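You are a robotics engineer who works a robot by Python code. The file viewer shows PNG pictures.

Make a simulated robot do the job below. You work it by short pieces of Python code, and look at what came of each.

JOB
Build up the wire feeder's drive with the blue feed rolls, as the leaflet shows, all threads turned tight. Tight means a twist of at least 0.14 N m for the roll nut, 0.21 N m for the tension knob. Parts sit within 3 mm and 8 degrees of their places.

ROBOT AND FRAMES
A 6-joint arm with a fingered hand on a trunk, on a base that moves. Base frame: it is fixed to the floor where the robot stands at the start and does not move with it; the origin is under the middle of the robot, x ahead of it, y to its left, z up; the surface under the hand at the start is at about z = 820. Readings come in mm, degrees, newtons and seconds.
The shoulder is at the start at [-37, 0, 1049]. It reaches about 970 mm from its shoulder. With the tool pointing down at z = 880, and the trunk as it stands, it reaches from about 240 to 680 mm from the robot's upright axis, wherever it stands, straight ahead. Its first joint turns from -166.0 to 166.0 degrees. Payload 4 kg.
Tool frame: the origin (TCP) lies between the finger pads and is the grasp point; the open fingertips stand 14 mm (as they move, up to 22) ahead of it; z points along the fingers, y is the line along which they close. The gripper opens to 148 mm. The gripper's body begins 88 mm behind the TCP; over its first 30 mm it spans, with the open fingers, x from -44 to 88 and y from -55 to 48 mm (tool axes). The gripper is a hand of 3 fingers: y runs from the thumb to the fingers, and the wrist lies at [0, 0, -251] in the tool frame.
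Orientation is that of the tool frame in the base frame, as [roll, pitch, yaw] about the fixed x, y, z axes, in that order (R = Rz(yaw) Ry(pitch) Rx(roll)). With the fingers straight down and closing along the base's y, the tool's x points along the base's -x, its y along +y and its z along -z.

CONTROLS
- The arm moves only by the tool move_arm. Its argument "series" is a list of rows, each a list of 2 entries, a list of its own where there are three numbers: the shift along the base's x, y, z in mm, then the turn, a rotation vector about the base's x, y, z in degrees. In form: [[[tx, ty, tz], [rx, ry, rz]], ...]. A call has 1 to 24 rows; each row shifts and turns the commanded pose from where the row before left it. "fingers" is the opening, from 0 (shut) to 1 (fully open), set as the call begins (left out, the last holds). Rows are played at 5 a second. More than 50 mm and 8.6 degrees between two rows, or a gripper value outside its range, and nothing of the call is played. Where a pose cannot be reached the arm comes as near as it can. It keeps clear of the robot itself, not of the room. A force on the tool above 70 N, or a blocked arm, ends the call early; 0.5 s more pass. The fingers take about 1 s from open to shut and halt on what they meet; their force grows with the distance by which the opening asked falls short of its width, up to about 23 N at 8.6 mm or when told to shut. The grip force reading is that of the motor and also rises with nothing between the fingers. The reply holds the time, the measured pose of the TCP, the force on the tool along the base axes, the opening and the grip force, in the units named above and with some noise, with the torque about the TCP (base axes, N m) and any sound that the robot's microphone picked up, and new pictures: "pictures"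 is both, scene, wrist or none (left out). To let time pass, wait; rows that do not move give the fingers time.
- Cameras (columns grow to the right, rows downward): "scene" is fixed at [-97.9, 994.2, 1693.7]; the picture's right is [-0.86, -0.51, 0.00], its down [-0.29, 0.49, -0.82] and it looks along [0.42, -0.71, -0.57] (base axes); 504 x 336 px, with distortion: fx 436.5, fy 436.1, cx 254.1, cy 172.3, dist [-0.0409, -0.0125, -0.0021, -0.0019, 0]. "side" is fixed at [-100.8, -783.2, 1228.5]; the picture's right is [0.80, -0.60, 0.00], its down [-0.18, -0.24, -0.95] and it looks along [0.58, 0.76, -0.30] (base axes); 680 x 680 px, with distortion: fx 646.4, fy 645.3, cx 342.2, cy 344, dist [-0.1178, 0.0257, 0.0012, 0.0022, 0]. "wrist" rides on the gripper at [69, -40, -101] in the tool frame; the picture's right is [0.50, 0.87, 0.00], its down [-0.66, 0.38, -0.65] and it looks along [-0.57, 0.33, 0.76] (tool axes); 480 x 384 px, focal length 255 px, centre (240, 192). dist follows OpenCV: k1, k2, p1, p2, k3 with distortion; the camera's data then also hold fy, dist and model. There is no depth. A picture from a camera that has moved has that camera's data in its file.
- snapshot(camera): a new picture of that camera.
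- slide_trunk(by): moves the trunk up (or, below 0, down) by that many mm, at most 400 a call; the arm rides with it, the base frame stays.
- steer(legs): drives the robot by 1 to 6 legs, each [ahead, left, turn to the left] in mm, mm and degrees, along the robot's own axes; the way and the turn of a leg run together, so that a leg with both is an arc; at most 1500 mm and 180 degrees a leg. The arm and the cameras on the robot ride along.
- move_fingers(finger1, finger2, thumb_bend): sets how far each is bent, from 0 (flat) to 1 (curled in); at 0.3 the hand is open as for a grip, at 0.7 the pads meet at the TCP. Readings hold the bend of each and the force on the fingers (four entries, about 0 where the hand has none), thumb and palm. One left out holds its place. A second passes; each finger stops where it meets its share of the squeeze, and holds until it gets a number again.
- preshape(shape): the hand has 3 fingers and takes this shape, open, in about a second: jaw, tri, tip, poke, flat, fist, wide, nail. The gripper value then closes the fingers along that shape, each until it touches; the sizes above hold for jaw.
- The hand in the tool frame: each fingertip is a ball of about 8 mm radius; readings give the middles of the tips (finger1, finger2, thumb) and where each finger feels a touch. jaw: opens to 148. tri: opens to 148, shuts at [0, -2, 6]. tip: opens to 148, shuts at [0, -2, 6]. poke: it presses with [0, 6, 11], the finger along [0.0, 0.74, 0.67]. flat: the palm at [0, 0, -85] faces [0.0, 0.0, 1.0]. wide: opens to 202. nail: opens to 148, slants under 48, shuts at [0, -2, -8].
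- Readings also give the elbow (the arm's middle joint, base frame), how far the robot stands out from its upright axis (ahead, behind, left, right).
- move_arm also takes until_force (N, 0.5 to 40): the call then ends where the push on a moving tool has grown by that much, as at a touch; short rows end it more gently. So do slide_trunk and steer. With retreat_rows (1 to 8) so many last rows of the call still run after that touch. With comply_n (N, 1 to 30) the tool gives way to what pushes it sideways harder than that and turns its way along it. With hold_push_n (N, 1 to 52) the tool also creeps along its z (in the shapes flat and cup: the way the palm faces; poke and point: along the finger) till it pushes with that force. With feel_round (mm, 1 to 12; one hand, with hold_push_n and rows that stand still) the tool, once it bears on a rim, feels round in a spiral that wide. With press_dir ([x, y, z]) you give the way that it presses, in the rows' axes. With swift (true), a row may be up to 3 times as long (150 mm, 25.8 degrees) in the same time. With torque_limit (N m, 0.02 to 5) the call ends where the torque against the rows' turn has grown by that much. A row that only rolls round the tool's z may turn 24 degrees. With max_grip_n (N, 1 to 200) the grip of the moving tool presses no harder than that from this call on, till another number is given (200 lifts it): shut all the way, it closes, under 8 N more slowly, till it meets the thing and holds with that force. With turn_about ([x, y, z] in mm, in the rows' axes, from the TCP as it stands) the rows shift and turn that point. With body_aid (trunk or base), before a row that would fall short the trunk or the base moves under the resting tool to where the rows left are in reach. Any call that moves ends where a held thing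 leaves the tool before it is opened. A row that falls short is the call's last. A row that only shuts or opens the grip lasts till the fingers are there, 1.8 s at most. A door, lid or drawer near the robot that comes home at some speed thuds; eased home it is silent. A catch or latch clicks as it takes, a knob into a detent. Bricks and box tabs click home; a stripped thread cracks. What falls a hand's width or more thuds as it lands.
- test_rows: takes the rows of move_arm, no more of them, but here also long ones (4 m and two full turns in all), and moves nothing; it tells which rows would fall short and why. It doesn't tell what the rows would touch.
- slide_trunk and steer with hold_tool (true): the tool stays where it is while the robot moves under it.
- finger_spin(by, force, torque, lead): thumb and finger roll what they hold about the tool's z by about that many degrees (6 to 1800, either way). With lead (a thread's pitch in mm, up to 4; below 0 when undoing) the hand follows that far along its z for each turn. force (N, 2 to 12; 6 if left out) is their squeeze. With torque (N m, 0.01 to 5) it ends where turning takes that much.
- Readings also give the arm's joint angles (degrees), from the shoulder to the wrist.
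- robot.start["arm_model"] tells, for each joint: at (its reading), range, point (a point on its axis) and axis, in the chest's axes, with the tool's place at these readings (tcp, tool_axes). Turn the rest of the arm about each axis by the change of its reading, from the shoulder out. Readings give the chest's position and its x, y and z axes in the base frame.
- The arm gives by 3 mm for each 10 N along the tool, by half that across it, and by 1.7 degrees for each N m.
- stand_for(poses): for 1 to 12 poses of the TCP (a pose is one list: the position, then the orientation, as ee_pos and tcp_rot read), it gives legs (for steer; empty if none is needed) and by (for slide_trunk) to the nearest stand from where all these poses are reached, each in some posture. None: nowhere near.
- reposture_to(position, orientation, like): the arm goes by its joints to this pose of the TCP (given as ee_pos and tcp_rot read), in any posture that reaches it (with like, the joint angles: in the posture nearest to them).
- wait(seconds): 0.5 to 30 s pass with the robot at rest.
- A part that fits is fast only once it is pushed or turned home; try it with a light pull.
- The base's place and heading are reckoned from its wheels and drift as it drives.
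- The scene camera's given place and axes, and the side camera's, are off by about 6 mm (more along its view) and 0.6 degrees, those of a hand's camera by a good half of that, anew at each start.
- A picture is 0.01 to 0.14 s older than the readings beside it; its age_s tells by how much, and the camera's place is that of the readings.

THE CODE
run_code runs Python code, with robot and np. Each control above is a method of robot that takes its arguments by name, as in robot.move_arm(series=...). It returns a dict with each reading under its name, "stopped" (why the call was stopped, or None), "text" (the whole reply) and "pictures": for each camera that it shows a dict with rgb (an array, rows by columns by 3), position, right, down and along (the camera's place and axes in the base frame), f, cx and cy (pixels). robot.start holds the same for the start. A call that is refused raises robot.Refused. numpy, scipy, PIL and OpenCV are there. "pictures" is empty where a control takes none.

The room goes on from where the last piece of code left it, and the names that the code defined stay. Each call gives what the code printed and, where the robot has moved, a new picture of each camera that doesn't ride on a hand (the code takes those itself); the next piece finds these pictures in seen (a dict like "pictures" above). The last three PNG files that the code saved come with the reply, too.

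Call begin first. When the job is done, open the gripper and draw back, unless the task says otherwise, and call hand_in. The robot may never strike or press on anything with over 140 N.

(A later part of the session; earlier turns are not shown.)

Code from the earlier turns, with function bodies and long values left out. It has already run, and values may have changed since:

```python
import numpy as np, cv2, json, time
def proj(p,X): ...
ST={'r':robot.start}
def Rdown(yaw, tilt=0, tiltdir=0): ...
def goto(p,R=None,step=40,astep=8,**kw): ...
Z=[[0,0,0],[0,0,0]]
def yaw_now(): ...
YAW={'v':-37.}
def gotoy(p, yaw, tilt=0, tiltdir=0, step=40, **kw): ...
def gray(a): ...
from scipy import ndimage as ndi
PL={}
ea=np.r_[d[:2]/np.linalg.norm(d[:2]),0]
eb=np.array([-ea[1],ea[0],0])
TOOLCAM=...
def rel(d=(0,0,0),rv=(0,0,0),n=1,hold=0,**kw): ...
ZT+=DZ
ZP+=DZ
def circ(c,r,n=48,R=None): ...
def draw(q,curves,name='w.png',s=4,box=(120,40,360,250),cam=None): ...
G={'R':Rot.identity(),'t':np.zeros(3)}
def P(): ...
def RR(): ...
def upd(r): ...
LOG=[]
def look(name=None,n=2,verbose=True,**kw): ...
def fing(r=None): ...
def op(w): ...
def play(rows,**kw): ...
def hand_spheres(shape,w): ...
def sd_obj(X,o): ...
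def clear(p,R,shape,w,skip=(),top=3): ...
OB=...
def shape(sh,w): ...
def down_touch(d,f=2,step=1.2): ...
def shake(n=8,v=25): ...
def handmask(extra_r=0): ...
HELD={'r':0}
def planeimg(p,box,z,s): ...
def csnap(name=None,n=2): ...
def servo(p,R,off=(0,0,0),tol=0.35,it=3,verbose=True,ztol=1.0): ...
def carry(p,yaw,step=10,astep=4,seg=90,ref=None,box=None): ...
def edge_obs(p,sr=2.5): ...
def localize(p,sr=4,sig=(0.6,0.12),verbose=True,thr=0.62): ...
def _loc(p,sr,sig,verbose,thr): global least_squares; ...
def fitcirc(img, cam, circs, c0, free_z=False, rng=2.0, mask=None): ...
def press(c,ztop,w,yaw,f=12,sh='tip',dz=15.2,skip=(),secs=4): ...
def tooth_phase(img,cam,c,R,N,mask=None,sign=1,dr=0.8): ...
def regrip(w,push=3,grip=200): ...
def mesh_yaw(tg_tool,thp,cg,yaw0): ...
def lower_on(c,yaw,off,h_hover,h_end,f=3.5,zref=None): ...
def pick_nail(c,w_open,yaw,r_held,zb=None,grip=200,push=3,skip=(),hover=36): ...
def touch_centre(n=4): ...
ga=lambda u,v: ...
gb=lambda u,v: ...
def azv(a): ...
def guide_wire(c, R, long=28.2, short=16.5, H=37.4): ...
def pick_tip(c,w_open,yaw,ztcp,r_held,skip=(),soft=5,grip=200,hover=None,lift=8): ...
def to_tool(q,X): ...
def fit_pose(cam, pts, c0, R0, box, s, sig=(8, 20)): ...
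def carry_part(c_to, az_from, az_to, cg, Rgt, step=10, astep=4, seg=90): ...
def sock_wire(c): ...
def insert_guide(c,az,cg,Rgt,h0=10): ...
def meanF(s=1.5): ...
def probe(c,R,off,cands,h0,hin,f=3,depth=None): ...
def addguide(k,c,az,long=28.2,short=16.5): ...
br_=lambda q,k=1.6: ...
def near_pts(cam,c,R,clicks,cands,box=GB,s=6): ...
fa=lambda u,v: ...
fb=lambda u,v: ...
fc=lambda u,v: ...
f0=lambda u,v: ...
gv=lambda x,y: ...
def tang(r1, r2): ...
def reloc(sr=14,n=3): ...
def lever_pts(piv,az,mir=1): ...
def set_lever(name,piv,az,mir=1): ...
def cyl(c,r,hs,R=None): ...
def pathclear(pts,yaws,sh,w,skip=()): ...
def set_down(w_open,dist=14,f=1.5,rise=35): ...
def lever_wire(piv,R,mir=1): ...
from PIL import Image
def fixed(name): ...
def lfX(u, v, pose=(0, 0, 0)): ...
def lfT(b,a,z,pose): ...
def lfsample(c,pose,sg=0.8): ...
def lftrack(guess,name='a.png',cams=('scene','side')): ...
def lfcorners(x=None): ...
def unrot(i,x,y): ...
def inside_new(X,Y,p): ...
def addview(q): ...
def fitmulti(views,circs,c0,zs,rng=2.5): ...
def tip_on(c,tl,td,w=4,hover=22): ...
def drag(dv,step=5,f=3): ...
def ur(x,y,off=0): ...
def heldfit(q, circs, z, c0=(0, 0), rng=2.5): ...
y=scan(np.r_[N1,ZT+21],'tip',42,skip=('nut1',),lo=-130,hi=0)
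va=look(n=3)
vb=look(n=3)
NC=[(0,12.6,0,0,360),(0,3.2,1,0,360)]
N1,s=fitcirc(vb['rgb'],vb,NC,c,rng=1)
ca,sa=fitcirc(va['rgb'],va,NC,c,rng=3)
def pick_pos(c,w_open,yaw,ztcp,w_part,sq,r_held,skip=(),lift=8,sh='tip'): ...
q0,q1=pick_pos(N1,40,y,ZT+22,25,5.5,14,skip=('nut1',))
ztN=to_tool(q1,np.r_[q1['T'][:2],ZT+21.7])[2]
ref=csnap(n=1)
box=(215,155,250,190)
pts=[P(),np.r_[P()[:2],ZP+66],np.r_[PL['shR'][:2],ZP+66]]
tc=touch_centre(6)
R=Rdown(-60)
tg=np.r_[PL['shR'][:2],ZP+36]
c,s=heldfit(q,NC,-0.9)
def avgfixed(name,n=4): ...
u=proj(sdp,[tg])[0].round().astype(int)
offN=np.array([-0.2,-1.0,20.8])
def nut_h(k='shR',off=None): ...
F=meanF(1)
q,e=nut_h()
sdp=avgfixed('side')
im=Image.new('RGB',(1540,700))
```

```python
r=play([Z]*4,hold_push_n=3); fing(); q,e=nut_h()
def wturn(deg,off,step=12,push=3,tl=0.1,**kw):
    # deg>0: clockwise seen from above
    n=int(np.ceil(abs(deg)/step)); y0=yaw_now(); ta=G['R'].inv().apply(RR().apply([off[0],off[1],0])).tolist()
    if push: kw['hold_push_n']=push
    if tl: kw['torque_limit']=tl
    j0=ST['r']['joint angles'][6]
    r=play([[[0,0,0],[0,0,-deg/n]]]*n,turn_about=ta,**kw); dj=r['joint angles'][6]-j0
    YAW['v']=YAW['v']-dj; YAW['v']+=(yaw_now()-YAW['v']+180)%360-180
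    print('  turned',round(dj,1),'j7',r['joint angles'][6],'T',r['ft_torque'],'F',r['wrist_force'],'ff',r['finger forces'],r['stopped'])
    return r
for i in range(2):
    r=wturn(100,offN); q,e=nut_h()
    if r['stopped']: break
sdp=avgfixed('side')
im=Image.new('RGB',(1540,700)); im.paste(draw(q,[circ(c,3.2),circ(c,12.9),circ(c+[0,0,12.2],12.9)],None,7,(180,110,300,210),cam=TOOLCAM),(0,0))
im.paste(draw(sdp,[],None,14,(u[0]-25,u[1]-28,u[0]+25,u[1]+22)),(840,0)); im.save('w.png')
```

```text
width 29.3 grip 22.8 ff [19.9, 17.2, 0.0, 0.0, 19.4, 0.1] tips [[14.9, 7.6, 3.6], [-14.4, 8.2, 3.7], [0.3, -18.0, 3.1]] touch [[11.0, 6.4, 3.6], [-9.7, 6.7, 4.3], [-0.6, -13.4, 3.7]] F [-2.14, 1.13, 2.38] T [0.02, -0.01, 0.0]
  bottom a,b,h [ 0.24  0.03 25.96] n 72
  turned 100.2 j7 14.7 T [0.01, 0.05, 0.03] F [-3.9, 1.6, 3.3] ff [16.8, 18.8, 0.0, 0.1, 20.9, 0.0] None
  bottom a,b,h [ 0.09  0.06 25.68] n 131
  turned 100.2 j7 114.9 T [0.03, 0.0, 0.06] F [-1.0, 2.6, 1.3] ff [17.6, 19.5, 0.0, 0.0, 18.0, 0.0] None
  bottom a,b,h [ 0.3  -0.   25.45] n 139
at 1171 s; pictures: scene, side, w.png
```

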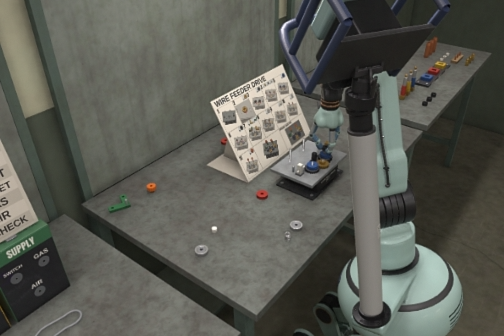

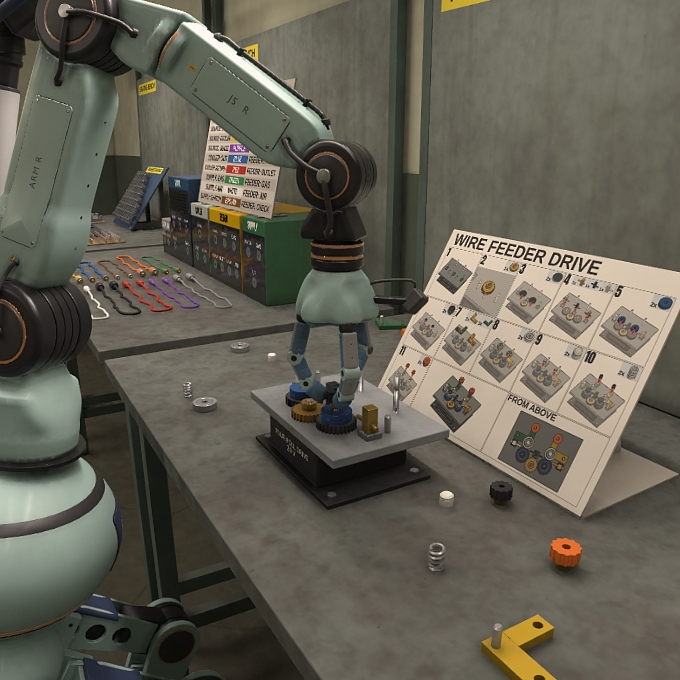

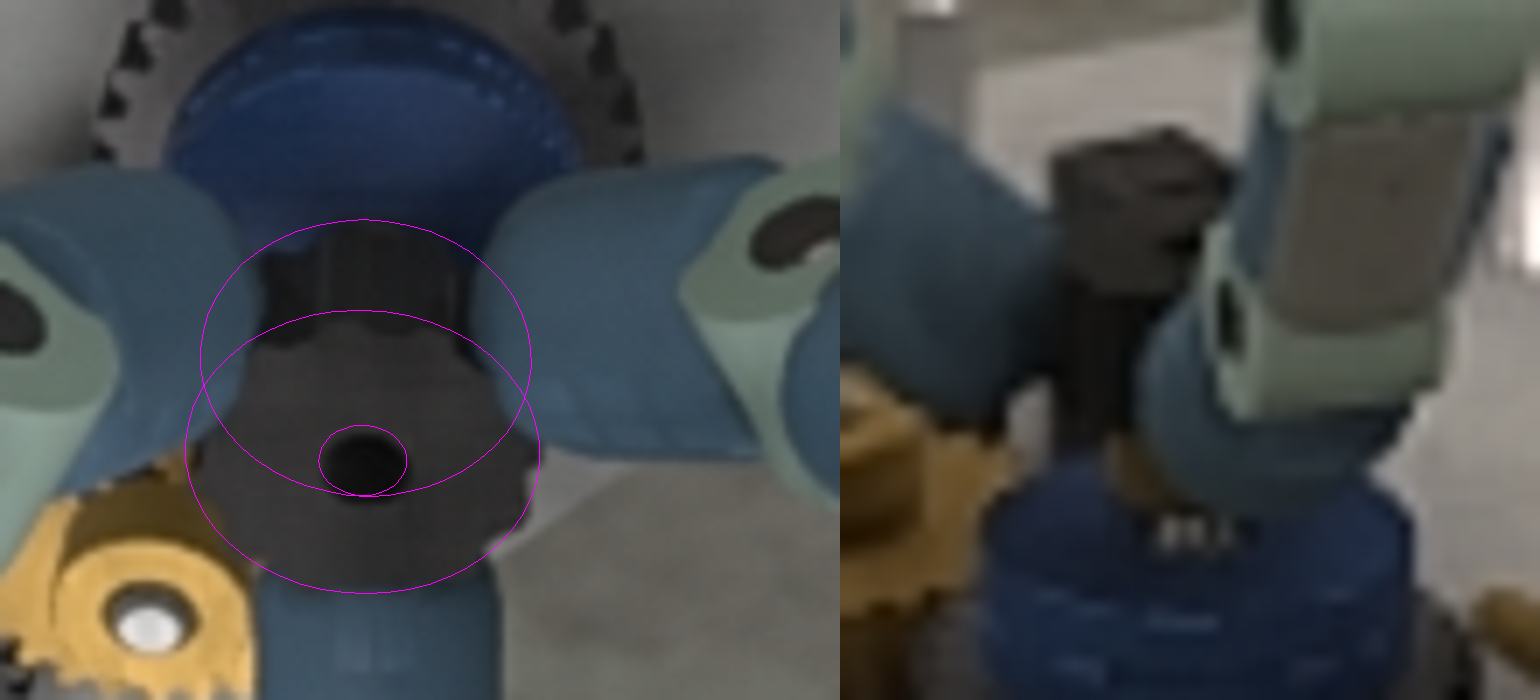

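```python
def rewind(k,htop,w_open,w_close,jto=-150,lift=5,dz=0.7,off=(0,-1.0,0)):
    # let go, wind the wrist back, grip again with the TCP dz over the part's top
    play([Z]*4,fingers=op(w_open)); rel((0,0,lift),n=2)
    dj=ST['r']['joint angles'][6]-jto; n=int(np.ceil(abs(dj)/22)); j0=ST['r']['joint angles'][6]
    r=play([[[0,0,0],[0,0,dj/n]]]*n); YAW['v']+=j0-r['joint angles'][6]; YAW['v']+=(yaw_now()-YAW['v']+180)%360-180
    R=Rdown(YAW['v']); tg=np.r_[PL[k][:2],ZP+htop+dz]
    goto(tg-R.apply(off),R,step=3); q=servo(tg,R,off=off,tol=0.35,ztol=0.6,it=3)
    play([Z]*4,fingers=op(w_close)); fing(); return q
def top_h(q,k,h0,circs):
    # height of a part's top face, taking it as centred on the pin
    best=max((fitcirc(q['rgb'],q,circs,np.r_[PL[k][:2],ZP+h],rng=0.01,mask=q['mask'])[1],h) for h in np.arange(h0-2.5,h0+2.5,0.2)); return round(best[1],1),round(best[0],2)
def top_fit(q,k,h0,circs):
    c,s=fitcirc(q['rgb'],q,circs,np.r_[PL[k][:2],ZP+h0],rng=2.5,mask=q['mask']); v=q['position']-c; hd=v[:2]/np.linalg.norm(v[:2]); e=c[:2]-PL[k][:2]
    return round(h0-(e@hd)*v[2]/np.linalg.norm(v[:2]),2),round(e[0]*hd[1]-e[1]*hd[0],2),round(s,2)
hb=e[2]
for i in range(3):
    q=rewind('shR',hb+21.7,34,19.5); print('top by camera',top_fit(q,'shR',hb+21.7,NC))
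    z0=look(verbose=False)['T'][2]
    r=wturn(288,offN,step=12,push=2.5,tl=0.1); q=look(verbose=False); hb+=q['T'][2]-z0; print('dz',q['T'][2]-z0,'bottom',hb)
    if r['stopped']: break
sdp=avgfixed('side')
im=Image.new('RGB',(1540,700)); im.paste(draw(q,[],None,7,(180,110,300,210)),(0,0))
im.paste(draw(sdp,[],None,14,(u[0]-25,u[1]-28,u[0]+25,u[1]+22)),(840,0)); im.save('w.png')
```

```text
servo err [ 0.09  0.27 -0.13] rot [0.15 0.09 0.18] iters 1 n 105 med 0.19
  width 30.4 grip 23.0 ff [18.7, 17.6, 0.0, 0.0, 17.0, 0.0] tips [[15.1, 9.6, 2.2], [-15.2, 8.0, 2.6], [-0.6, -17.5, 3.1]] touch [[11.3, 6.1, 2.7], [-11.1, 5.8, 2.5], [0.4, -12.9, 2.9]] F [-1.42, 0.76, 2.17] T [0.01, -0.01, 0.0]
top by camera (46.96, 3.78, 0.02)
  turned 287.9 j7 137.7 T [-0.02, 0.02, 0.05] F [-0.8, 0.6, 2.2] ff [18.5, 17.8, 0.0, 0.0, 17.5, 0.0] None
dz -0.6021752017414883 bottom 24.84418026437538
  servo err [0.06 0.29 0.1 ] rot [0.29 0.21 0.15] iters 3 n 99 med 0.19
  width 31.2 grip 23.1 ff [17.6, 17.2, 0.1, 0.1, 17.1, 0.0] tips [[16.0, 8.2, 3.1], [-14.9, 6.2, 3.2], [0.5, -19.2, 3.6]] touch [[11.8, 4.9, 2.9], [-10.0, 5.9, 3.2], [-0.5, -14.0, 2.4]] F [-1.46, -0.91, 2.55] T [-0.02, 0.02, -0.03]
top by camera (47.46, 3.16, 0.03)
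  turned 287.6 j7 138.1 T [-0.03, -0.02, 0.04] F [0.0, -0.6, 2.7] ff [19.3, 17.3, 0.1, 0.0, 19.3, 0.0] None
dz -0.6820610368552025 bottom 24.16211922752018
  servo err [0.19 0.23 0.  ] rot [ 0.04  0.05 -0.08] iters 2 n 102 med 0.2
  width 31.6 grip 23.2 ff [18.4, 18.1, 0.0, 0.0, 17.7, 0.0] tips [[16.5, 7.5, 3.3], [-15.0, 6.8, 2.9], [0.1, -18.5, 2.6]] touch [[11.8, 5.3, 3.0], [-9.6, 4.7, 3.6], [0.5, -14.4, 2.9]] F [-0.88, -1.12, 7.56] T [-0.03, 0.0, -0.02]
top by camera (45.64, 3.78, 0.04)
  turned 288.5 j7 139.0 T [0.04, 0.04, 0.04] F [-0.6, 1.1, 2.4] ff [18.3, 19.2, 0.0, 0.0, 17.8, 0.1] None
dz 0.02867679486041652 bottom 24.190796022380596
at 1215 s; pictures: scene, side, w.png
```

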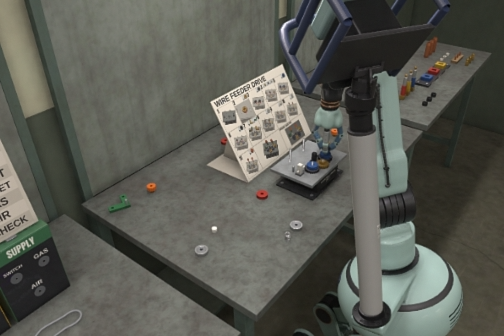

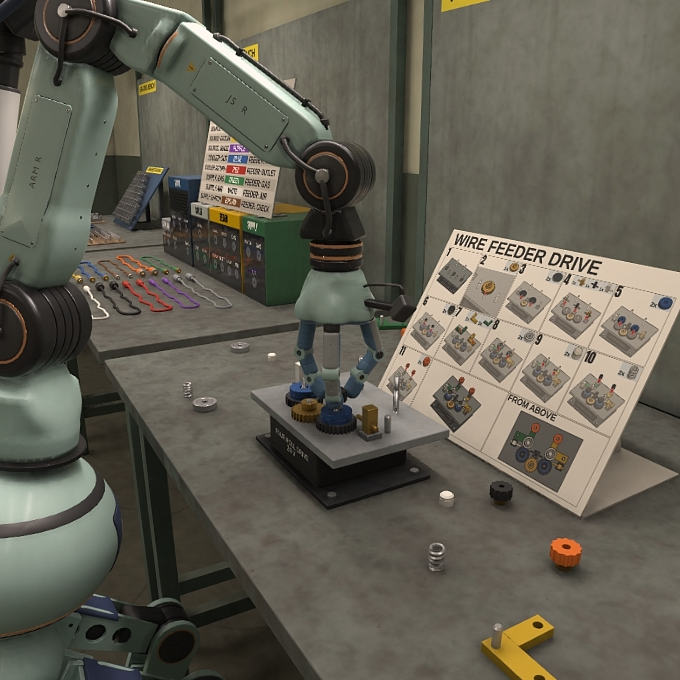

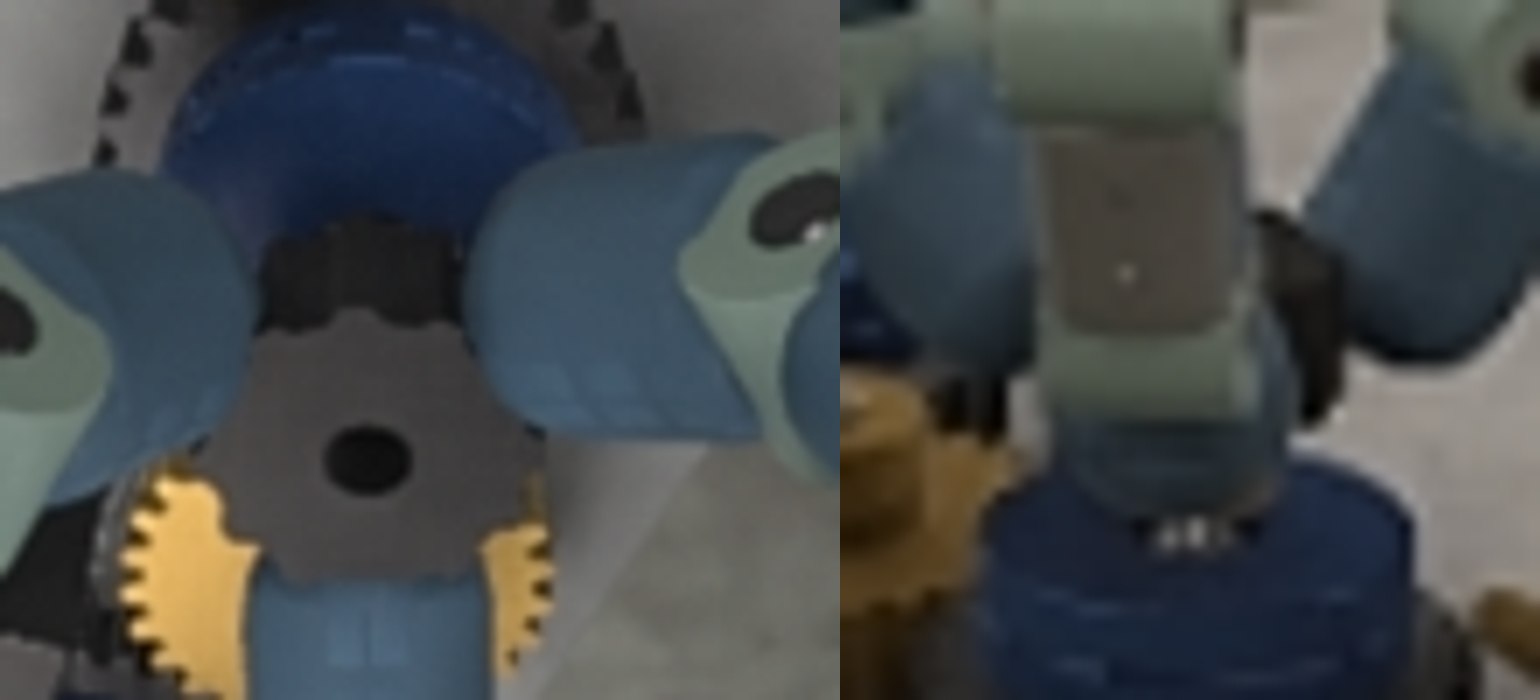

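```python
def top_fit(q,k,h0,circs):
    c,s=fitcirc(q['rgb'],q,circs,np.r_[PL[k][:2],ZP+h0],rng=2.5,mask=handmask(0)); v=q['position']-c; hd=v[:2]/np.linalg.norm(v[:2]); e=c[:2]-PL[k][:2]
    return round(h0-(e@hd)*v[2]/np.linalg.norm(v[:2]),2),round(e[0]*hd[1]-e[1]*hd[0],2),round(s,2)
for i in range(2):
    q=look(n=3); print(top_fit(q,'shR',46,NC),top_fit(q,'shR',46,NC[1:]))
h=top_fit(q,'shR',46,NC)[0]
draw(q,[circ(np.r_[PL['shR'][:2],ZP+h],3.2),circ(np.r_[PL['shR'][:2],ZP+h],12.9),circ(np.r_[PL['shR'][:2],ZP+21.1],18.8)],'w.png',7,(180,110,300,210))
```

```text
tool [ 330.96 -205.7   936.62] lean [-0.21 -0.25] yaw 76.48 n 90  read [ 329.87 -204.64  936.44]
(47.33, 0.67, 0.71) (47.33, 0.67, 0.48)
  tool [ 330.95 -205.7   936.61] lean [-0.21 -0.24] yaw 76.48 n 90  read [ 329.87 -204.64  936.44]
(47.49, 0.74, 0.72) (47.33, 0.67, 0.48)
at 1215 s; pictures: w.png
```

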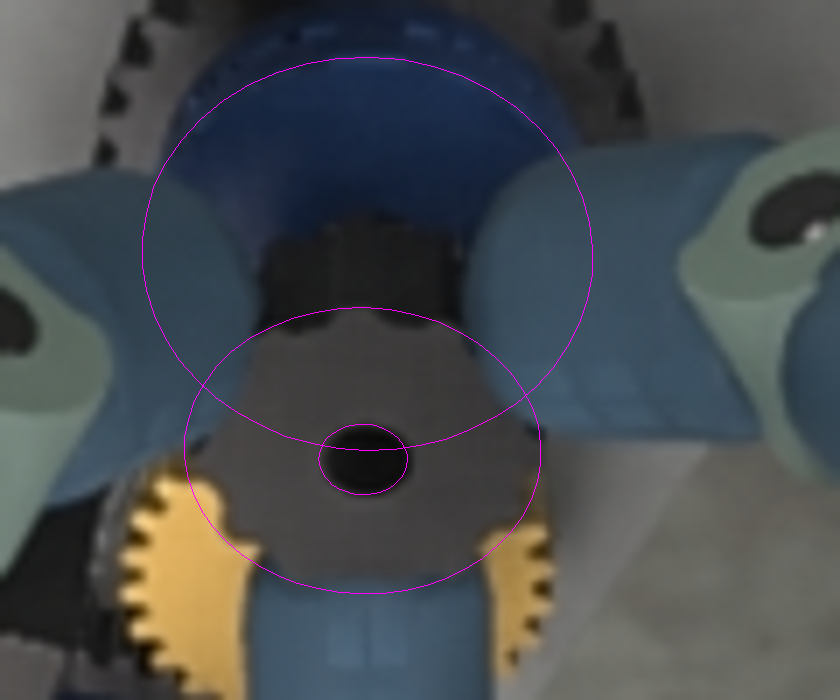

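```python
print(meanF(1)); r=rel((0,0,3),n=6,until_force=7); print(meanF(1)); fing(); q=look(n=3); print(top_fit(q,'shR',47,NC))
print(LOG[-1])
```

```text
[-1.42  2.25  2.28]
[-1.21  2.55 -4.48]
  width 30.7 grip 23.2 ff [16.9, 18.3, 0.1, 0.1, 16.7, 0.0] tips [[16.2, 7.2, 2.5], [-15.6, 7.0, 4.1], [-0.1, -18.6, 3.2]] touch [[11.4, 4.9, 3.5], [-11.1, 5.9, 4.3], [-0.6, -13.4, 3.0]] F [-1.22, 2.55, -4.48] T [0.03, 0.04, -0.02]
  tool [ 331.02 -205.91  937.32] lean [-0.35 -0.07] yaw 76.49 n 89  read [ 330.07 -205.24  936.84]
(47.37, 0.65, 0.79)
t: 1217.0
ee_pos: [332.5, -205.1, 936.8]
tcp_rot: [179.8, -0.2, -103.4]
wrist_force: [-0.9, 2.3, -3.9]
ft_torque: [0.06, 0.04, 0.04]
gripper_width: 30.7
grip_force: 22.3
shape: tip
bend: [0.66, 0.66, 0.62]
finger forces: [17.0, 18.3, 0.0, 0.0, 16.7, 0.1]
fingertips: [[16.2, 7.2, 2.5], [-15.6, 7.0, 4.1], [-0.1, -18.6, 3.2]]
touch: [[12.6, 4.6, 2.6], [-11.2, 3.9, 4.7], [-0.2, -13.2, 2.9]]
joint angles: [43.1, 1.0, 0.0, 117.0, 9.1, 54.2, 138.9]
elbow: [155.0, 41.0, 1358.7]
joints allow a turn about the tool's z of: [30.0, -310.0]
trunk travel left (down, up): [-149.0, 167.0]
robot x, y, heading: [91.5, 70.3, -6.5]
stands out: [338.0, 316.0, 353.0, 350.0]
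chest position: [24.7, 84.0, 1006.2]
chest axes: [[0.974, -0.1128, -0.1963], [0.1151, 0.9934, -0.0001], [0.195, -0.0225, 0.9805]]
at 1218 s; pictures: scene, side
```

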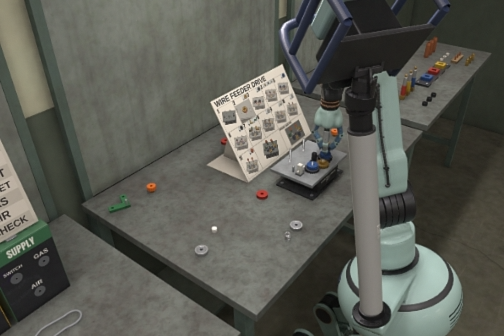

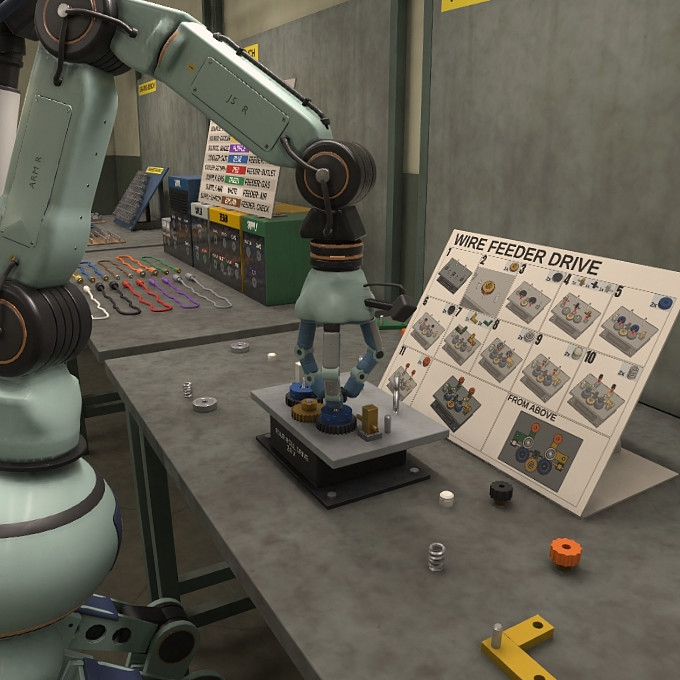

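```python
rel((0,0,-2),n=2)
HN=47.3
def stroke(k,circs,w_open,w_close,deg=288,step=12,push=2.5,tl=0.1,dz=0.2):
    global HN
    play([Z]*4,fingers=op(w_open)); rel((0,0,5),n=2)
    dj=ST['r']['joint angles'][6]+150; n=max(1,int(np.ceil(abs(dj)/22))); j0=ST['r']['joint angles'][6]
    r=play([[[0,0,0],[0,0,dj/n]]]*n); YAW['v']+=j0-r['joint angles'][6]; YAW['v']+=(yaw_now()-YAW['v']+180)%360-180
    R=Rdown(YAW['v']); off=(0,-1.0,0); tg=np.r_[PL[k][:2],ZP+HN+dz]
    goto(tg-R.apply(off),R,step=3); q=servo(tg,R,off=off,tol=0.35,ztol=0.6,it=3,verbose=False)
    t=top_fit(q,k,HN,circs); print('top',t); HN=t[0]
    play([Z]*4,fingers=op(w_close))
    r=wturn(deg,off,step=step,push=push,tl=tl); return q,r
qs=[]
for i in range(3):
    q,r=stroke('shR',NC,34,19.5); qs.append(q)
    if r['stopped'] or HN<44.8: break
im=Image.new('RGB',(1500,600)); [im.paste(draw(q,[],None,5,(190,100,290,220)),(500*i,0)) for i,q in enumerate(qs)]; im.save('w.png')
```

```text
top (47.51, 0.61, 0.88)
  turned 288.2 j7 137.4 T [0.0, 0.01, 0.04] F [-0.6, 3.6, 3.9] ff [17.3, 19.4, 0.0, 0.1, 17.9, 0.1] None
top (48.16, 0.76, 0.88)
  turned 288.3 j7 139.1 T [0.0, 0.02, 0.02] F [0.7, 0.5, 3.6] ff [18.0, 17.5, 0.0, 0.0, 19.0, 0.0] None
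top (47.97, 0.33, 0.95)
  turned 287.9 j7 137.4 T [-0.01, 0.05, -0.02] F [-0.8, 0.4, 3.1] ff [19.3, 18.6, 0.0, 0.0, 17.8, 0.1] None
at 1263 s; pictures: scene, side, w.png
```

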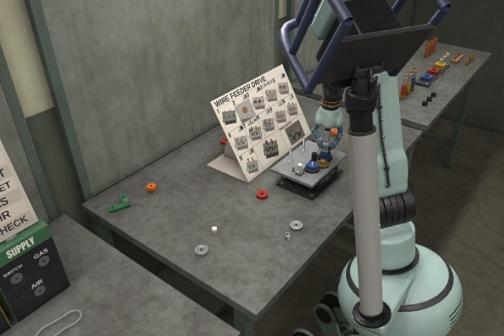

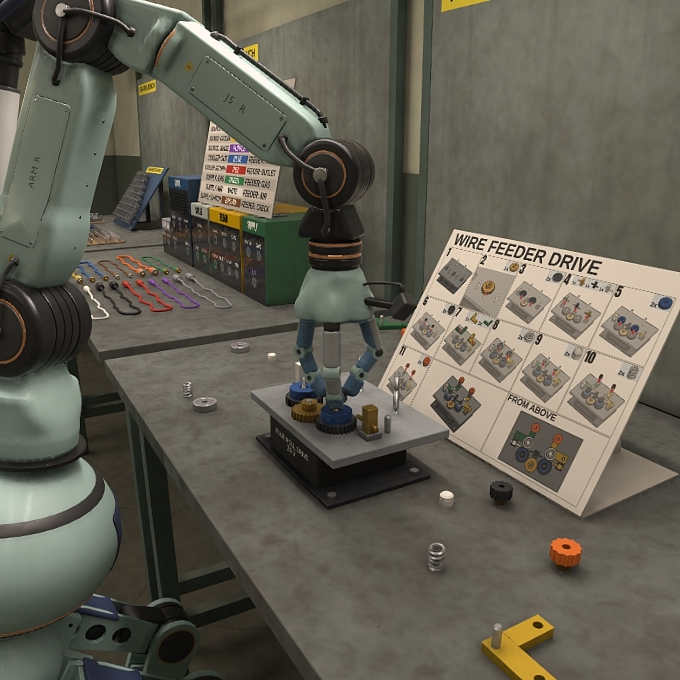

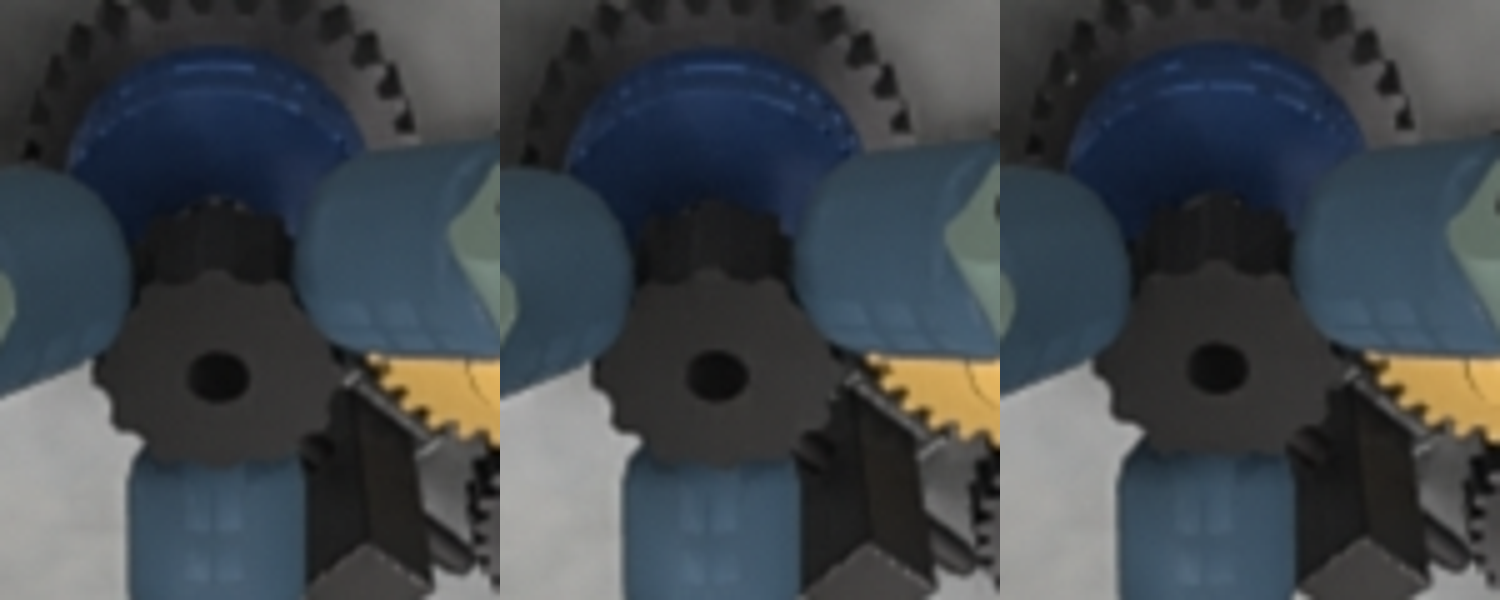

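```python
import re
for t in LOG[-18:]:
    d=dict(l.split(': ',1) for l in t.split('\n') if ': ' in l)
    print(d['t'],'z',d['ee_pos'].split(',')[2],'j7',d['joint angles'].split(',')[-1],'w',d['gripper_width'],'ff',d['finger forces'],'tips',d['fingertips'],'T',d['ft_torque'],'F',d['wrist_force'])
```

```text
1234.2 z  937.5] j7  137.4] w 35.0 ff [1.1, 0.8, 0.0, 0.1, 0.8, 0.1] tips [[17.9, 8.8, 3.4], [-17.1, 9.7, 3.9], [0.5, -19.8, 3.4]] T [0.0, 0.0, 0.04] F [0.1, -0.1, 0.7]
1235.0 z  940.6] j7  137.4] w 32.3 ff [1.0, 1.3, 0.1, 0.0, 1.3, 0.0] tips [[17.1, 8.2, 4.1], [-17.2, 8.3, 5.3], [0.5, -19.8, 3.4]] T [0.01, 0.0, 0.02] F [-0.1, -0.9, -1.6]
1238.3 z  940.6] j7  -150.5] w 33.5 ff [2.8, 3.0, 0.0, 0.1, 3.2, 0.0] tips [[17.1, 8.2, 4.1], [-16.9, 8.5, 3.7], [-0.3, -18.7, 1.8]] T [-0.03, -0.01, -0.01] F [1.7, 0.8, 0.1]
1239.4 z  940.8] j7  -149.5] w 33.7 ff [4.8, 3.4, 0.1, 0.1, 4.9, 0.0] tips [[18.8, 7.6, 3.0], [-14.9, 8.4, 3.8], [-0.3, -18.7, 1.8]] T [-0.02, -0.01, -0.07] F [-2.2, 0.0, 5.0]
1240.0 z  938.9] j7  -149.9] w 33.5 ff [4.4, 4.1, 0.1, 0.1, 4.6, 0.0] tips [[16.6, 8.3, 3.4], [-16.0, 8.6, 3.7], [-0.4, -18.3, 2.1]] T [0.0, 0.01, 0.0] F [0.1, 0.2, 6.8]
1240.9 z  938.4] j7  -149.8] w 33.7 ff [4.1, 3.2, 0.0, 0.1, 4.9, 0.1] tips [[16.6, 8.3, 3.4], [-16.0, 8.6, 3.7], [0.1, -19.7, 2.5]] T [-0.03, 0.01, 0.0] F [-0.6, -0.3, 6.7]
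1241.7 z  938.0] j7  -149.3] w 32.7 ff [4.6, 3.1, 0.0, 0.1, 5.7, 0.0] tips [[16.9, 8.0, 4.0], [-16.0, 8.6, 3.7], [0.1, -19.7, 2.5]] T [-0.01, -0.03, 0.02] F [-1.6, -2.9, 7.5]
1242.8 z  937.2] j7  -149.2] w 31.0 ff [18.3, 18.4, 0.1, 0.1, 17.0, 0.0] tips [[16.1, 8.0, 3.0], [-15.4, 7.5, 4.4], [0.0, -18.3, 2.5]] T [0.05, 0.02, -0.06] F [-0.3, 0.6, 4.8]
1248.1 z  936.5] j7  139.1] w 30.3 ff [18.0, 17.5, 0.0, 0.0, 19.0, 0.0] tips [[15.3, 7.2, 2.9], [-15.4, 7.5, 4.4], [-0.3, -17.5, 2.8]] T [0.0, 0.02, 0.02] F [0.7, 0.5, 3.6]
1249.4 z  936.2] j7  138.9] w 32.9 ff [0.7, 0.8, 0.0, 0.0, 0.9, 0.0] tips [[18.5, 7.9, 4.3], [-16.6, 8.1, 4.1], [-0.5, -20.2, 3.7]] T [-0.04, 0.03, 0.0] F [-0.4, -0.1, 2.1]
1250.3 z  940.1] j7  138.9] w 34.3 ff [1.0, 0.8, 0.1, 0.0, 0.8, 0.0] tips [[17.1, 8.1, 4.2], [-17.1, 8.0, 3.9], [0.7, -20.4, 3.8]] T [-0.01, 0.01, 0.03] F [0.5, -0.1, -2.0]
1253.6 z  941.5] j7  -150.8] w 33.5 ff [2.9, 2.5, 0.0, 0.1, 3.0, 0.0] tips [[17.1, 8.1, 4.2], [-17.1, 8.0, 3.9], [-0.3, -18.9, 1.6]] T [0.0, 0.02, -0.03] F [-0.4, -0.2, -0.3]
1254.5 z  939.3] j7  -150.5] w 33.5 ff [4.7, 3.2, 0.0, 0.1, 3.2, 0.0] tips [[18.6, 7.9, 3.4], [-15.9, 8.2, 4.0], [-0.3, -18.9, 1.6]] T [0.0, 0.02, -0.04] F [-2.0, 0.6, 4.0]
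1255.2 z  939.8] j7  -150.6] w 33.6 ff [4.7, 3.6, 0.1, 0.1, 3.9, 0.1] tips [[16.6, 7.5, 3.4], [-15.9, 8.2, 4.0], [-0.3, -18.9, 1.6]] T [0.03, 0.03, 0.02] F [-0.6, -0.2, 6.7]
1255.7 z  939.5] j7  -150.6] w 33.4 ff [4.5, 3.0, 0.0, 0.0, 3.8, 0.1] tips [[16.6, 7.5, 3.4], [-16.1, 8.2, 4.4], [-0.3, -18.9, 1.6]] T [-0.01, 0.03, 0.01] F [-1.3, 0.0, 7.1]
1256.2 z  940.1] j7  -150.5] w 33.3 ff [4.8, 2.9, 0.1, 0.0, 4.4, 0.0] tips [[16.6, 7.5, 3.4], [-17.4, 6.4, 4.4], [-0.3, -18.9, 1.6]] T [-0.04, 0.01, -0.02] F [-2.1, 0.5, 7.2]
1257.4 z  939.7] j7  -150.5] w 31.6 ff [19.0, 18.7, 0.0, 0.0, 17.1, 0.0] tips [[15.4, 8.2, 2.4], [-14.7, 6.9, 3.3], [0.1, -17.6, 2.7]] T [0.03, 0.02, -0.01] F [-1.5, -0.3, 6.0]
1262.7 z  938.5] j7  137.4] w 30.8 ff [19.3, 18.6, 0.0, 0.0, 17.8, 0.1] tips [[15.6, 7.1, 2.2], [-15.5, 6.5, 3.2], [0.1, -17.6, 2.7]] T [-0.01, 0.05, -0.02] F [-0.8, 0.4, 3.1]
at 1263 s; pictures: none, as the robot has not moved
```

```python
last=None
for t in LOG[-150:]:
    d=dict(l.split(': ',1) for l in t.split('\n') if ': ' in l)
    if 'fingertips' not in d: continue
    tp=np.array(eval(d['fingertips'])); w=float(d['gripper_width'])
    if last is None or abs(w-last)>3: print(d['t'],d['shape'],'w',w,'2(r-8)',round(2*(np.hypot(tp[:,0],tp[:,1]).mean()-8),1),'z',tp[:,2].mean().round(1),'bend',d['bend'],'ff',d['finger forces']); last=w
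```

```text
1005.2 nail w 51.9 2(r-8) 51.3 z -5.5 bend [0.59, 0.59, 0.48] ff [0.0, 0.0, 0.0, 0.0, 0.0, 0.1]
1012.0 nail w 48.4 2(r-8) 47.1 z -8.2 bend [0.61, 0.61, 0.49] ff [0.0, 0.0, 0.0, 0.1, 0.1, 0.0]
1016.6 nail w 33.1 2(r-8) 30.5 z -9.5 bend [0.67, 0.67, 0.54] ff [19.3, 18.6, 0.0, 0.0, 20.6, 0.1]
1052.6 nail w 41.6 2(r-8) 41.6 z -8.1 bend [0.63, 0.63, 0.51] ff [0.1, 0.0, 0.0, 0.0, 0.1, 0.0]
1057.1 nail w 70.5 2(r-8) 70.2 z 4.8 bend [0.51, 0.51, 0.5] ff [0.0, 0.0, 0.0, 0.0, 0.0, 0.1]
1064.1 nail w 51.6 2(r-8) 51.5 z -5.0 bend [0.59, 0.59, 0.49] ff [0.0, 0.0, 0.1, 0.1, 0.0, 0.0]
1079.0 nail w 34.1 2(r-8) 31.6 z -9.0 bend [0.68, 0.67, 0.54] ff [16.8, 19.1, 0.0, 0.1, 19.4, 0.0]
1121.2 nail w 40.9 2(r-8) 41.7 z -7.8 bend [0.63, 0.63, 0.52] ff [0.0, 0.1, 0.0, 0.0, 0.0, 0.0]
1125.7 nail w 70.1 2(r-8) 70.4 z 5.0 bend [0.51, 0.51, 0.49] ff [0.0, 0.1, 0.0, 0.1, 0.0, 0.1]
1130.0 tip w 59.4 2(r-8) 57.9 z 6.2 bend [0.54, 0.54, 0.54] ff [0.1, 0.0, 0.0, 0.0, 0.1, 0.1]
1136.4 tip w 41.2 2(r-8) 39.5 z 6.2 bend [0.6, 0.6, 0.59] ff [0.0, 0.0, 0.1, 0.0, 0.0, 0.1]
1142.9 tip w 28.7 2(r-8) 21.4 z 3.9 bend [0.65, 0.66, 0.62] ff [5.0, 5.3, 0.0, 0.0, 4.8, 0.0]
1172.6 tip w 33.1 2(r-8) 24.5 z 3.8 bend [0.65, 0.64, 0.61] ff [0.1, 1.3, 0.0, 0.2, 0.3, 0.0]
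1184.7 tip w 29.8 2(r-8) 18.9 z 3.3 bend [0.66, 0.66, 0.62] ff [18.5, 17.8, 0.0, 0.0, 17.5, 0.0]
1186.2 tip w 33.8 2(r-8) 23.2 z 3.6 bend [0.65, 0.64, 0.61] ff [0.7, 1.2, 0.0, 0.0, 0.0, 0.1]
1199.9 tip w 30.7 2(r-8) 19.2 z 3.5 bend [0.66, 0.66, 0.62] ff [19.3, 17.3, 0.1, 0.0, 19.3, 0.0]
1201.2 tip w 34.9 2(r-8) 23.2 z 3.0 bend [0.65, 0.65, 0.61] ff [0.9, 0.8, 0.0, 0.0, 0.9, 0.0]
1209.3 tip w 31.6 2(r-8) 19.4 z 2.9 bend [0.66, 0.67, 0.62] ff [18.4, 18.1, 0.0, 0.0, 17.7, 0.0]
1220.7 tip w 34.7 2(r-8) 23.4 z 3.3 bend [0.64, 0.65, 0.6] ff [1.3, 1.6, 0.0, 0.0, 0.4, 0.0]
1227.3 tip w 31.6 2(r-8) 19.2 z 3.2 bend [0.66, 0.66, 0.62] ff [19.1, 19.1, 0.1, 0.0, 17.0, 0.0]
1234.2 tip w 35.0 2(r-8) 23.6 z 3.6 bend [0.65, 0.65, 0.61] ff [1.1, 0.8, 0.0, 0.1, 0.8, 0.1]
1242.8 tip w 31.0 2(r-8) 19.6 z 3.3 bend [0.66, 0.67, 0.62] ff [18.3, 18.4, 0.1, 0.1, 17.0, 0.0]
1250.3 tip w 34.3 2(r-8) 22.8 z 4.0 bend [0.65, 0.65, 0.6] ff [1.0, 0.8, 0.1, 0.0, 0.8, 0.0]
1262.7 tip w 30.8 2(r-8) 18.4 z 2.7 bend [0.66, 0.66, 0.62] ff [19.3, 18.6, 0.0, 0.0, 17.8, 0.1]
at 1263 s; pictures: none, as the robot has not moved
```

```python
def stroke(k,circs,w_open,w_close,deg=264,j_start=-120,step=12,push=2.5,tl=0.1,dz=0.3,lift=7):
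    global HN
    r=play([Z]*4,fingers=op(w_open)); ff=r['finger forces']
    assert max(ff)<0.5,('still touching',ff,r['gripper_width'])
    r=rel((0,0,lift),n=3)
    dj=ST['r']['joint angles'][6]-j_start; n=max(1,int(np.ceil(abs(dj)/22))); j0=ST['r']['joint angles'][6]
    r=play([[[0,0,0],[0,0,dj/n]]]*n); YAW['v']+=j0-r['joint angles'][6]; YAW['v']+=(yaw_now()-YAW['v']+180)%360-180
    R=Rdown(YAW['v']); off=(0,-1.0,0); tg=np.r_[PL[k][:2],ZP+HN+dz]
    goto(tg-R.apply(off),R,step=3); q=look(n=3,verbose=False)
    t=top_fit(q,k,HN,circs); print('top',t,'free w',ST['r']['gripper_width'],'r',np.hypot(*np.array(ST['r']['fingertips'])[:,:2].T).round(1),ST['r']['finger forces']); HN=t[0]
    tg=np.r_[PL[k][:2],ZP+HN+dz]; servo(tg,R,off=off,tol=0.35,ztol=0.5,it=3,verbose=False)
    if not deg: return q,None
    play([Z]*5,fingers=op(w_close))
    r=wturn(deg,off,step=step,push=push,tl=tl); return q,r
HN=47.3; qs=[]
for i in range(3):
    q,r=stroke('shR',NC,44,19.5); qs.append(q)
    if r['stopped'] or HN<44.8: break
im=Image.new('RGB',(1500,600)); [im.paste(draw(q,[],None,5,(190,100,290,220)),(500*i,0)) for i,q in enumerate(qs)]; im.save('w.png')
```

```text
top (46.62, 0.03, 1.57) free w 44.9 r [30.7 30.6 29.8] [0.0, 0.1, 0.1, 0.0, 0.1, 0.0]
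  turned 263.8 j7 144.2 T [-0.03, 0.05, 0.07] F [-3.1, 0.6, 3.6] ff [18.7, 17.1, 0.1, 0.0, 17.4, 0.0] None
top (46.09, 0.12, 1.49) free w 44.9 r [29.6 29.5 29.4] [0.0, 0.0, 0.0, 0.0, 0.1, 0.0]
  turned 263.0 j7 143.4 T [-0.02, -0.03, 0.0] F [0.3, -0.6, 2.7] ff [19.6, 16.0, 0.1, 0.0, 23.3, 0.0] None
top (45.26, 0.11, 1.51) free w 44.7 r [30.5 30.  30.2] [0.0, 0.0, 0.0, 0.0, 0.0, 0.1]
  turned 263.9 j7 145.1 T [-0.01, 0.0, 0.04] F [0.1, 0.6, 3.1] ff [12.2, 13.4, 0.1, 0.1, 15.0, 0.1] None
at 1307 s; pictures: scene, side, w.png
```

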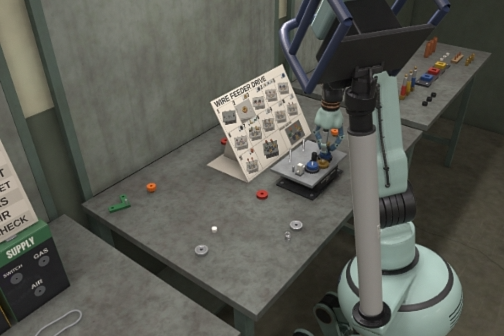

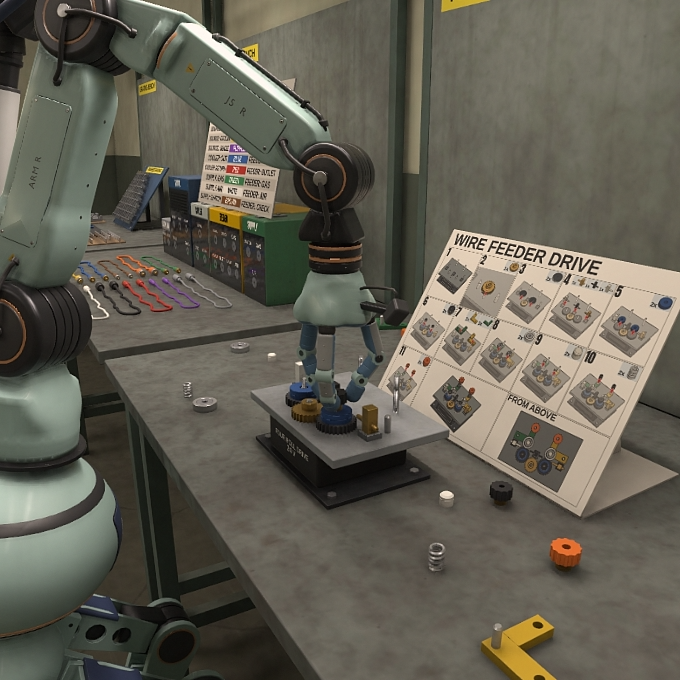

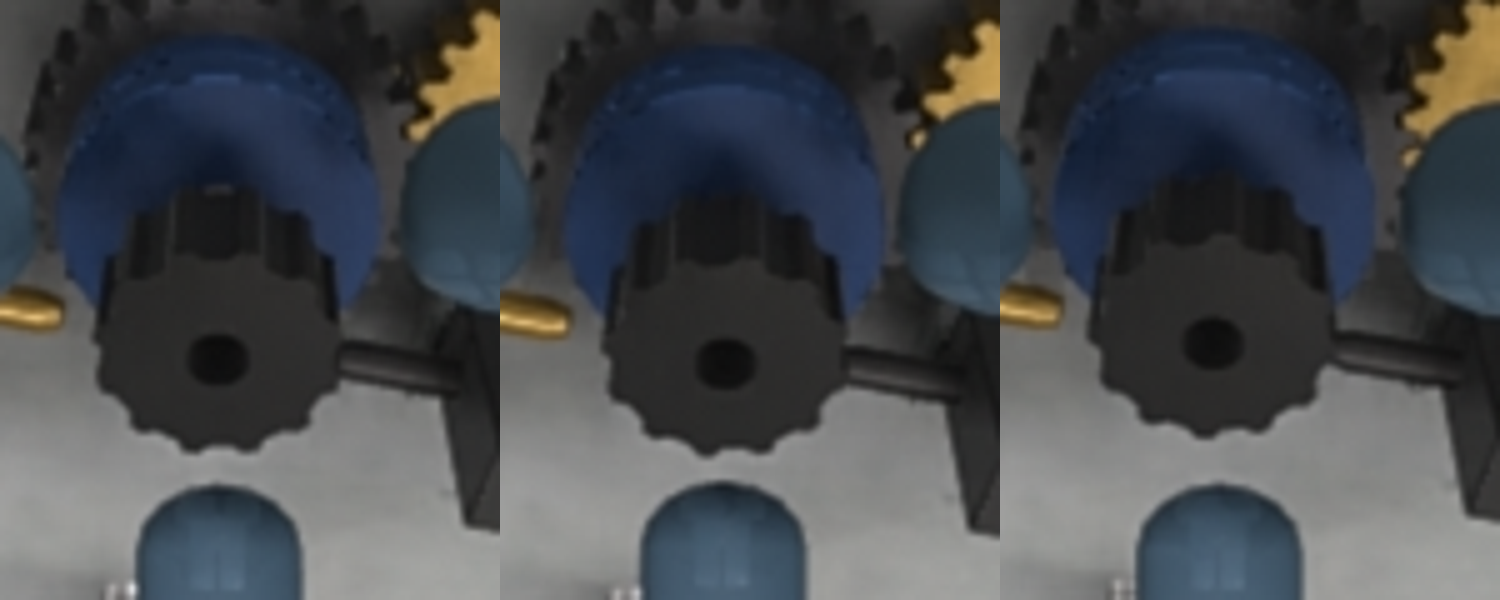

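```python
HN=44.6
def tq(s=1.0,n=4):
    T=[upd(robot.wait(seconds=0.5))['ft_torque'][2] for i in range(n)]; return round(float(np.mean(T)),3)
for i in range(4):
    q,r=stroke('shR',NC,44,19.5,step=(9 if HN>44.2 else 5.5)); HN-=0.65
    if r['stopped']: break
print('torque held',tq()); fing(); print(r['text'][:900])
```

```text
top (44.47, 0.0, 1.45) free w 45.0 r [30.  29.7 30.8] [0.0, 0.0, 0.0, 0.1, 0.0, 0.0]
  turned 263.3 j7 143.7 T [0.03, 0.02, 0.12] F [-0.6, 6.6, 1.6] ff [14.5, 14.2, 0.1, 0.0, 14.3, 0.0] None
top (43.69, 0.11, 1.45) free w 44.7 r [29.9 29.1 29.5] [0.0, 0.0, 0.0, 0.0, 0.1, 0.1]
STOPPED stopped in row 5: the torque grew by the amount asked; the commanded pose is now the measured one
  turned 20.2 j7 -98.8 T [0.01, 0.01, 0.11] F [-0.7, -0.9, 0.0] ff [8.9, 9.4, 0.0, 0.0, 10.8, 0.1] stopped in row 5: the torque grew by the amount asked; the commanded pose is now the measured one
torque held 0.155
  width 24.2 grip 11.6 ff [9.1, 9.8, 0.0, 0.0, 10.7, 0.1] tips [[16.2, 8.6, 3.4], [-14.9, 8.5, 5.4], [0.0, -18.2, 5.1]] touch [[11.7, 5.9, 4.4], [-9.4, 6.0, 5.2], [-0.1, -13.2, 4.9]] F [-1.67, -0.43, 0.34] T [-0.02, 0.0, 0.15]
t: 1336.7
ee_pos: [333.7, -205.4, 932.4]
tcp_rot: [-179.6, 0.1, 134.5]
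wrist_force: [-0.7, -0.9, 0.0]
ft_torque: [0.01, 0.01, 0.11]
gripper_width: 24.2
grip_force: 11.3
shape: tip
bend: [0.65, 0.66, 0.64]
finger forces: [8.9, 9.4, 0.0, 0.0, 10.8, 0.1]
fingertips: [[17.0, 7.0, 5.0], [-13.1, 9.7, 5.0], [0.0, -18.2, 5.1]]
touch: [[12.2, 4.4, 3.2], [-8.4, 8.0, 5.0], [-0.2, -12.1, 5.6]]
joint angles: [42.8, 1.3, 0.0, 117.3, 9.1, 53.3, -98.8]
elbow: [157.4, 38.0, 1361.6]
joints allow a turn about the tool's z of: [270.0, -70.0]
trunk travel left (down, up): [-149.0, 167.0]
robot x, y, heading: [91.5, 70.4, -6.5]
stands out: [335.0, 316.0, 353.0, 309.0]
chest position: [24.5, 84.6, 1005.8]
chest axes: [[0.9741, -0.1128, -0.1962], [0.1151, 0.9934, 0.0], [0.1949, -0.0226, 0.9806]]
stopped in row 5: the torque grew by the amount asked; the commanded pose is now the measured one
at 1339 s; pictures: scene, side
```

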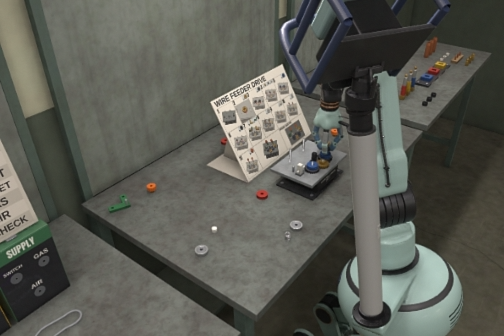

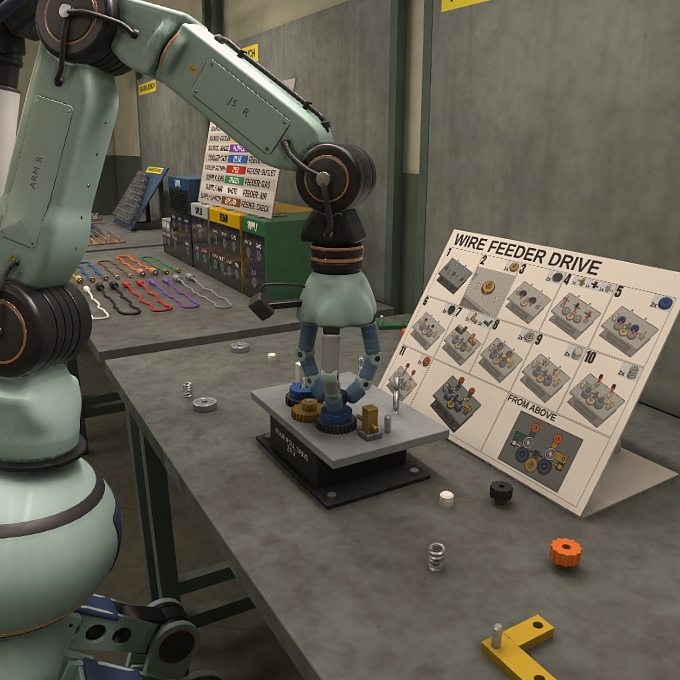

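```python
def rib_phase(q,k,h,r=12.2,nr=12):
    t=np.radians(np.arange(0,360,2.)); g=np.log(gray(q['rgb'])+5); m=handmask(0)
    uv=proj(q,np.r_[PL[k][:2],ZP+h]+np.c_[np.cos(t),np.sin(t),0*t]*r)-.5
    v=ndi.map_coordinates(g,[uv[:,1],uv[:,0]],order=1); v=v-ndi.uniform_filter1d(v,15,mode='wrap')
    az=np.radians(yaw_now()+210); w=(np.cos(t-az)>0.75)
    return round(float(np.degrees(np.angle((v*w*np.exp(1j*nr*t)).sum()))/nr),1)
def tighten(k,target,h,step=2.5,nmax=16,rr=12.2):
    T=tq(); print('  start',T)
    for i in range(nmax):
        ta=G['R'].inv().apply(RR().apply([0,-1.0,0])).tolist(); j0=ST['r']['joint angles'][6]
        r=play([[[0,0,0],[0,0,-step/2]]]*2,turn_about=ta); T=tq(); YAW['v']+=(yaw_now()-YAW['v']+180)%360-180
        q=look(verbose=False); print('  j7',ST['r']['joint angles'][6],'T',T,'F',ST['r']['wrist_force'],'ff',ST['r']['finger forces'],'rib',rib_phase(q,k,h,rr))
        if T>=target: break
    return q
play([Z]*5,fingers=op(12)); fing()
q=tighten('shR',0.215,43.6); print(tq(n=8))
draw(q,[],'w.png',7,(180,110,300,210))
```

```text
width 24.2 grip 23.3 ff [18.3, 19.6, 0.0, 0.1, 21.0, 0.1] tips [[15.4, 8.8, 3.9], [-14.5, 8.6, 6.0], [0.3, -17.0, 4.6]] touch [[11.4, 7.0, 3.8], [-9.9, 6.2, 5.2], [0.2, -13.5, 4.3]] F [-2.05, -0.46, -0.12] T [-0.01, 0.01, 0.19]
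  start 0.182
  j7 -96.5 T 0.205 F [-4.0, -1.7, 0.2] ff [18.2, 18.9, 0.0, 0.0, 21.4, 0.1] rib -10.4
  j7 -93.9 T 0.22 F [-3.8, -1.6, 0.5] ff [18.6, 19.1, 0.0, 0.0, 21.4, 0.0] rib -12.7
0.22
at 1351 s; pictures: scene, side, w.png
```

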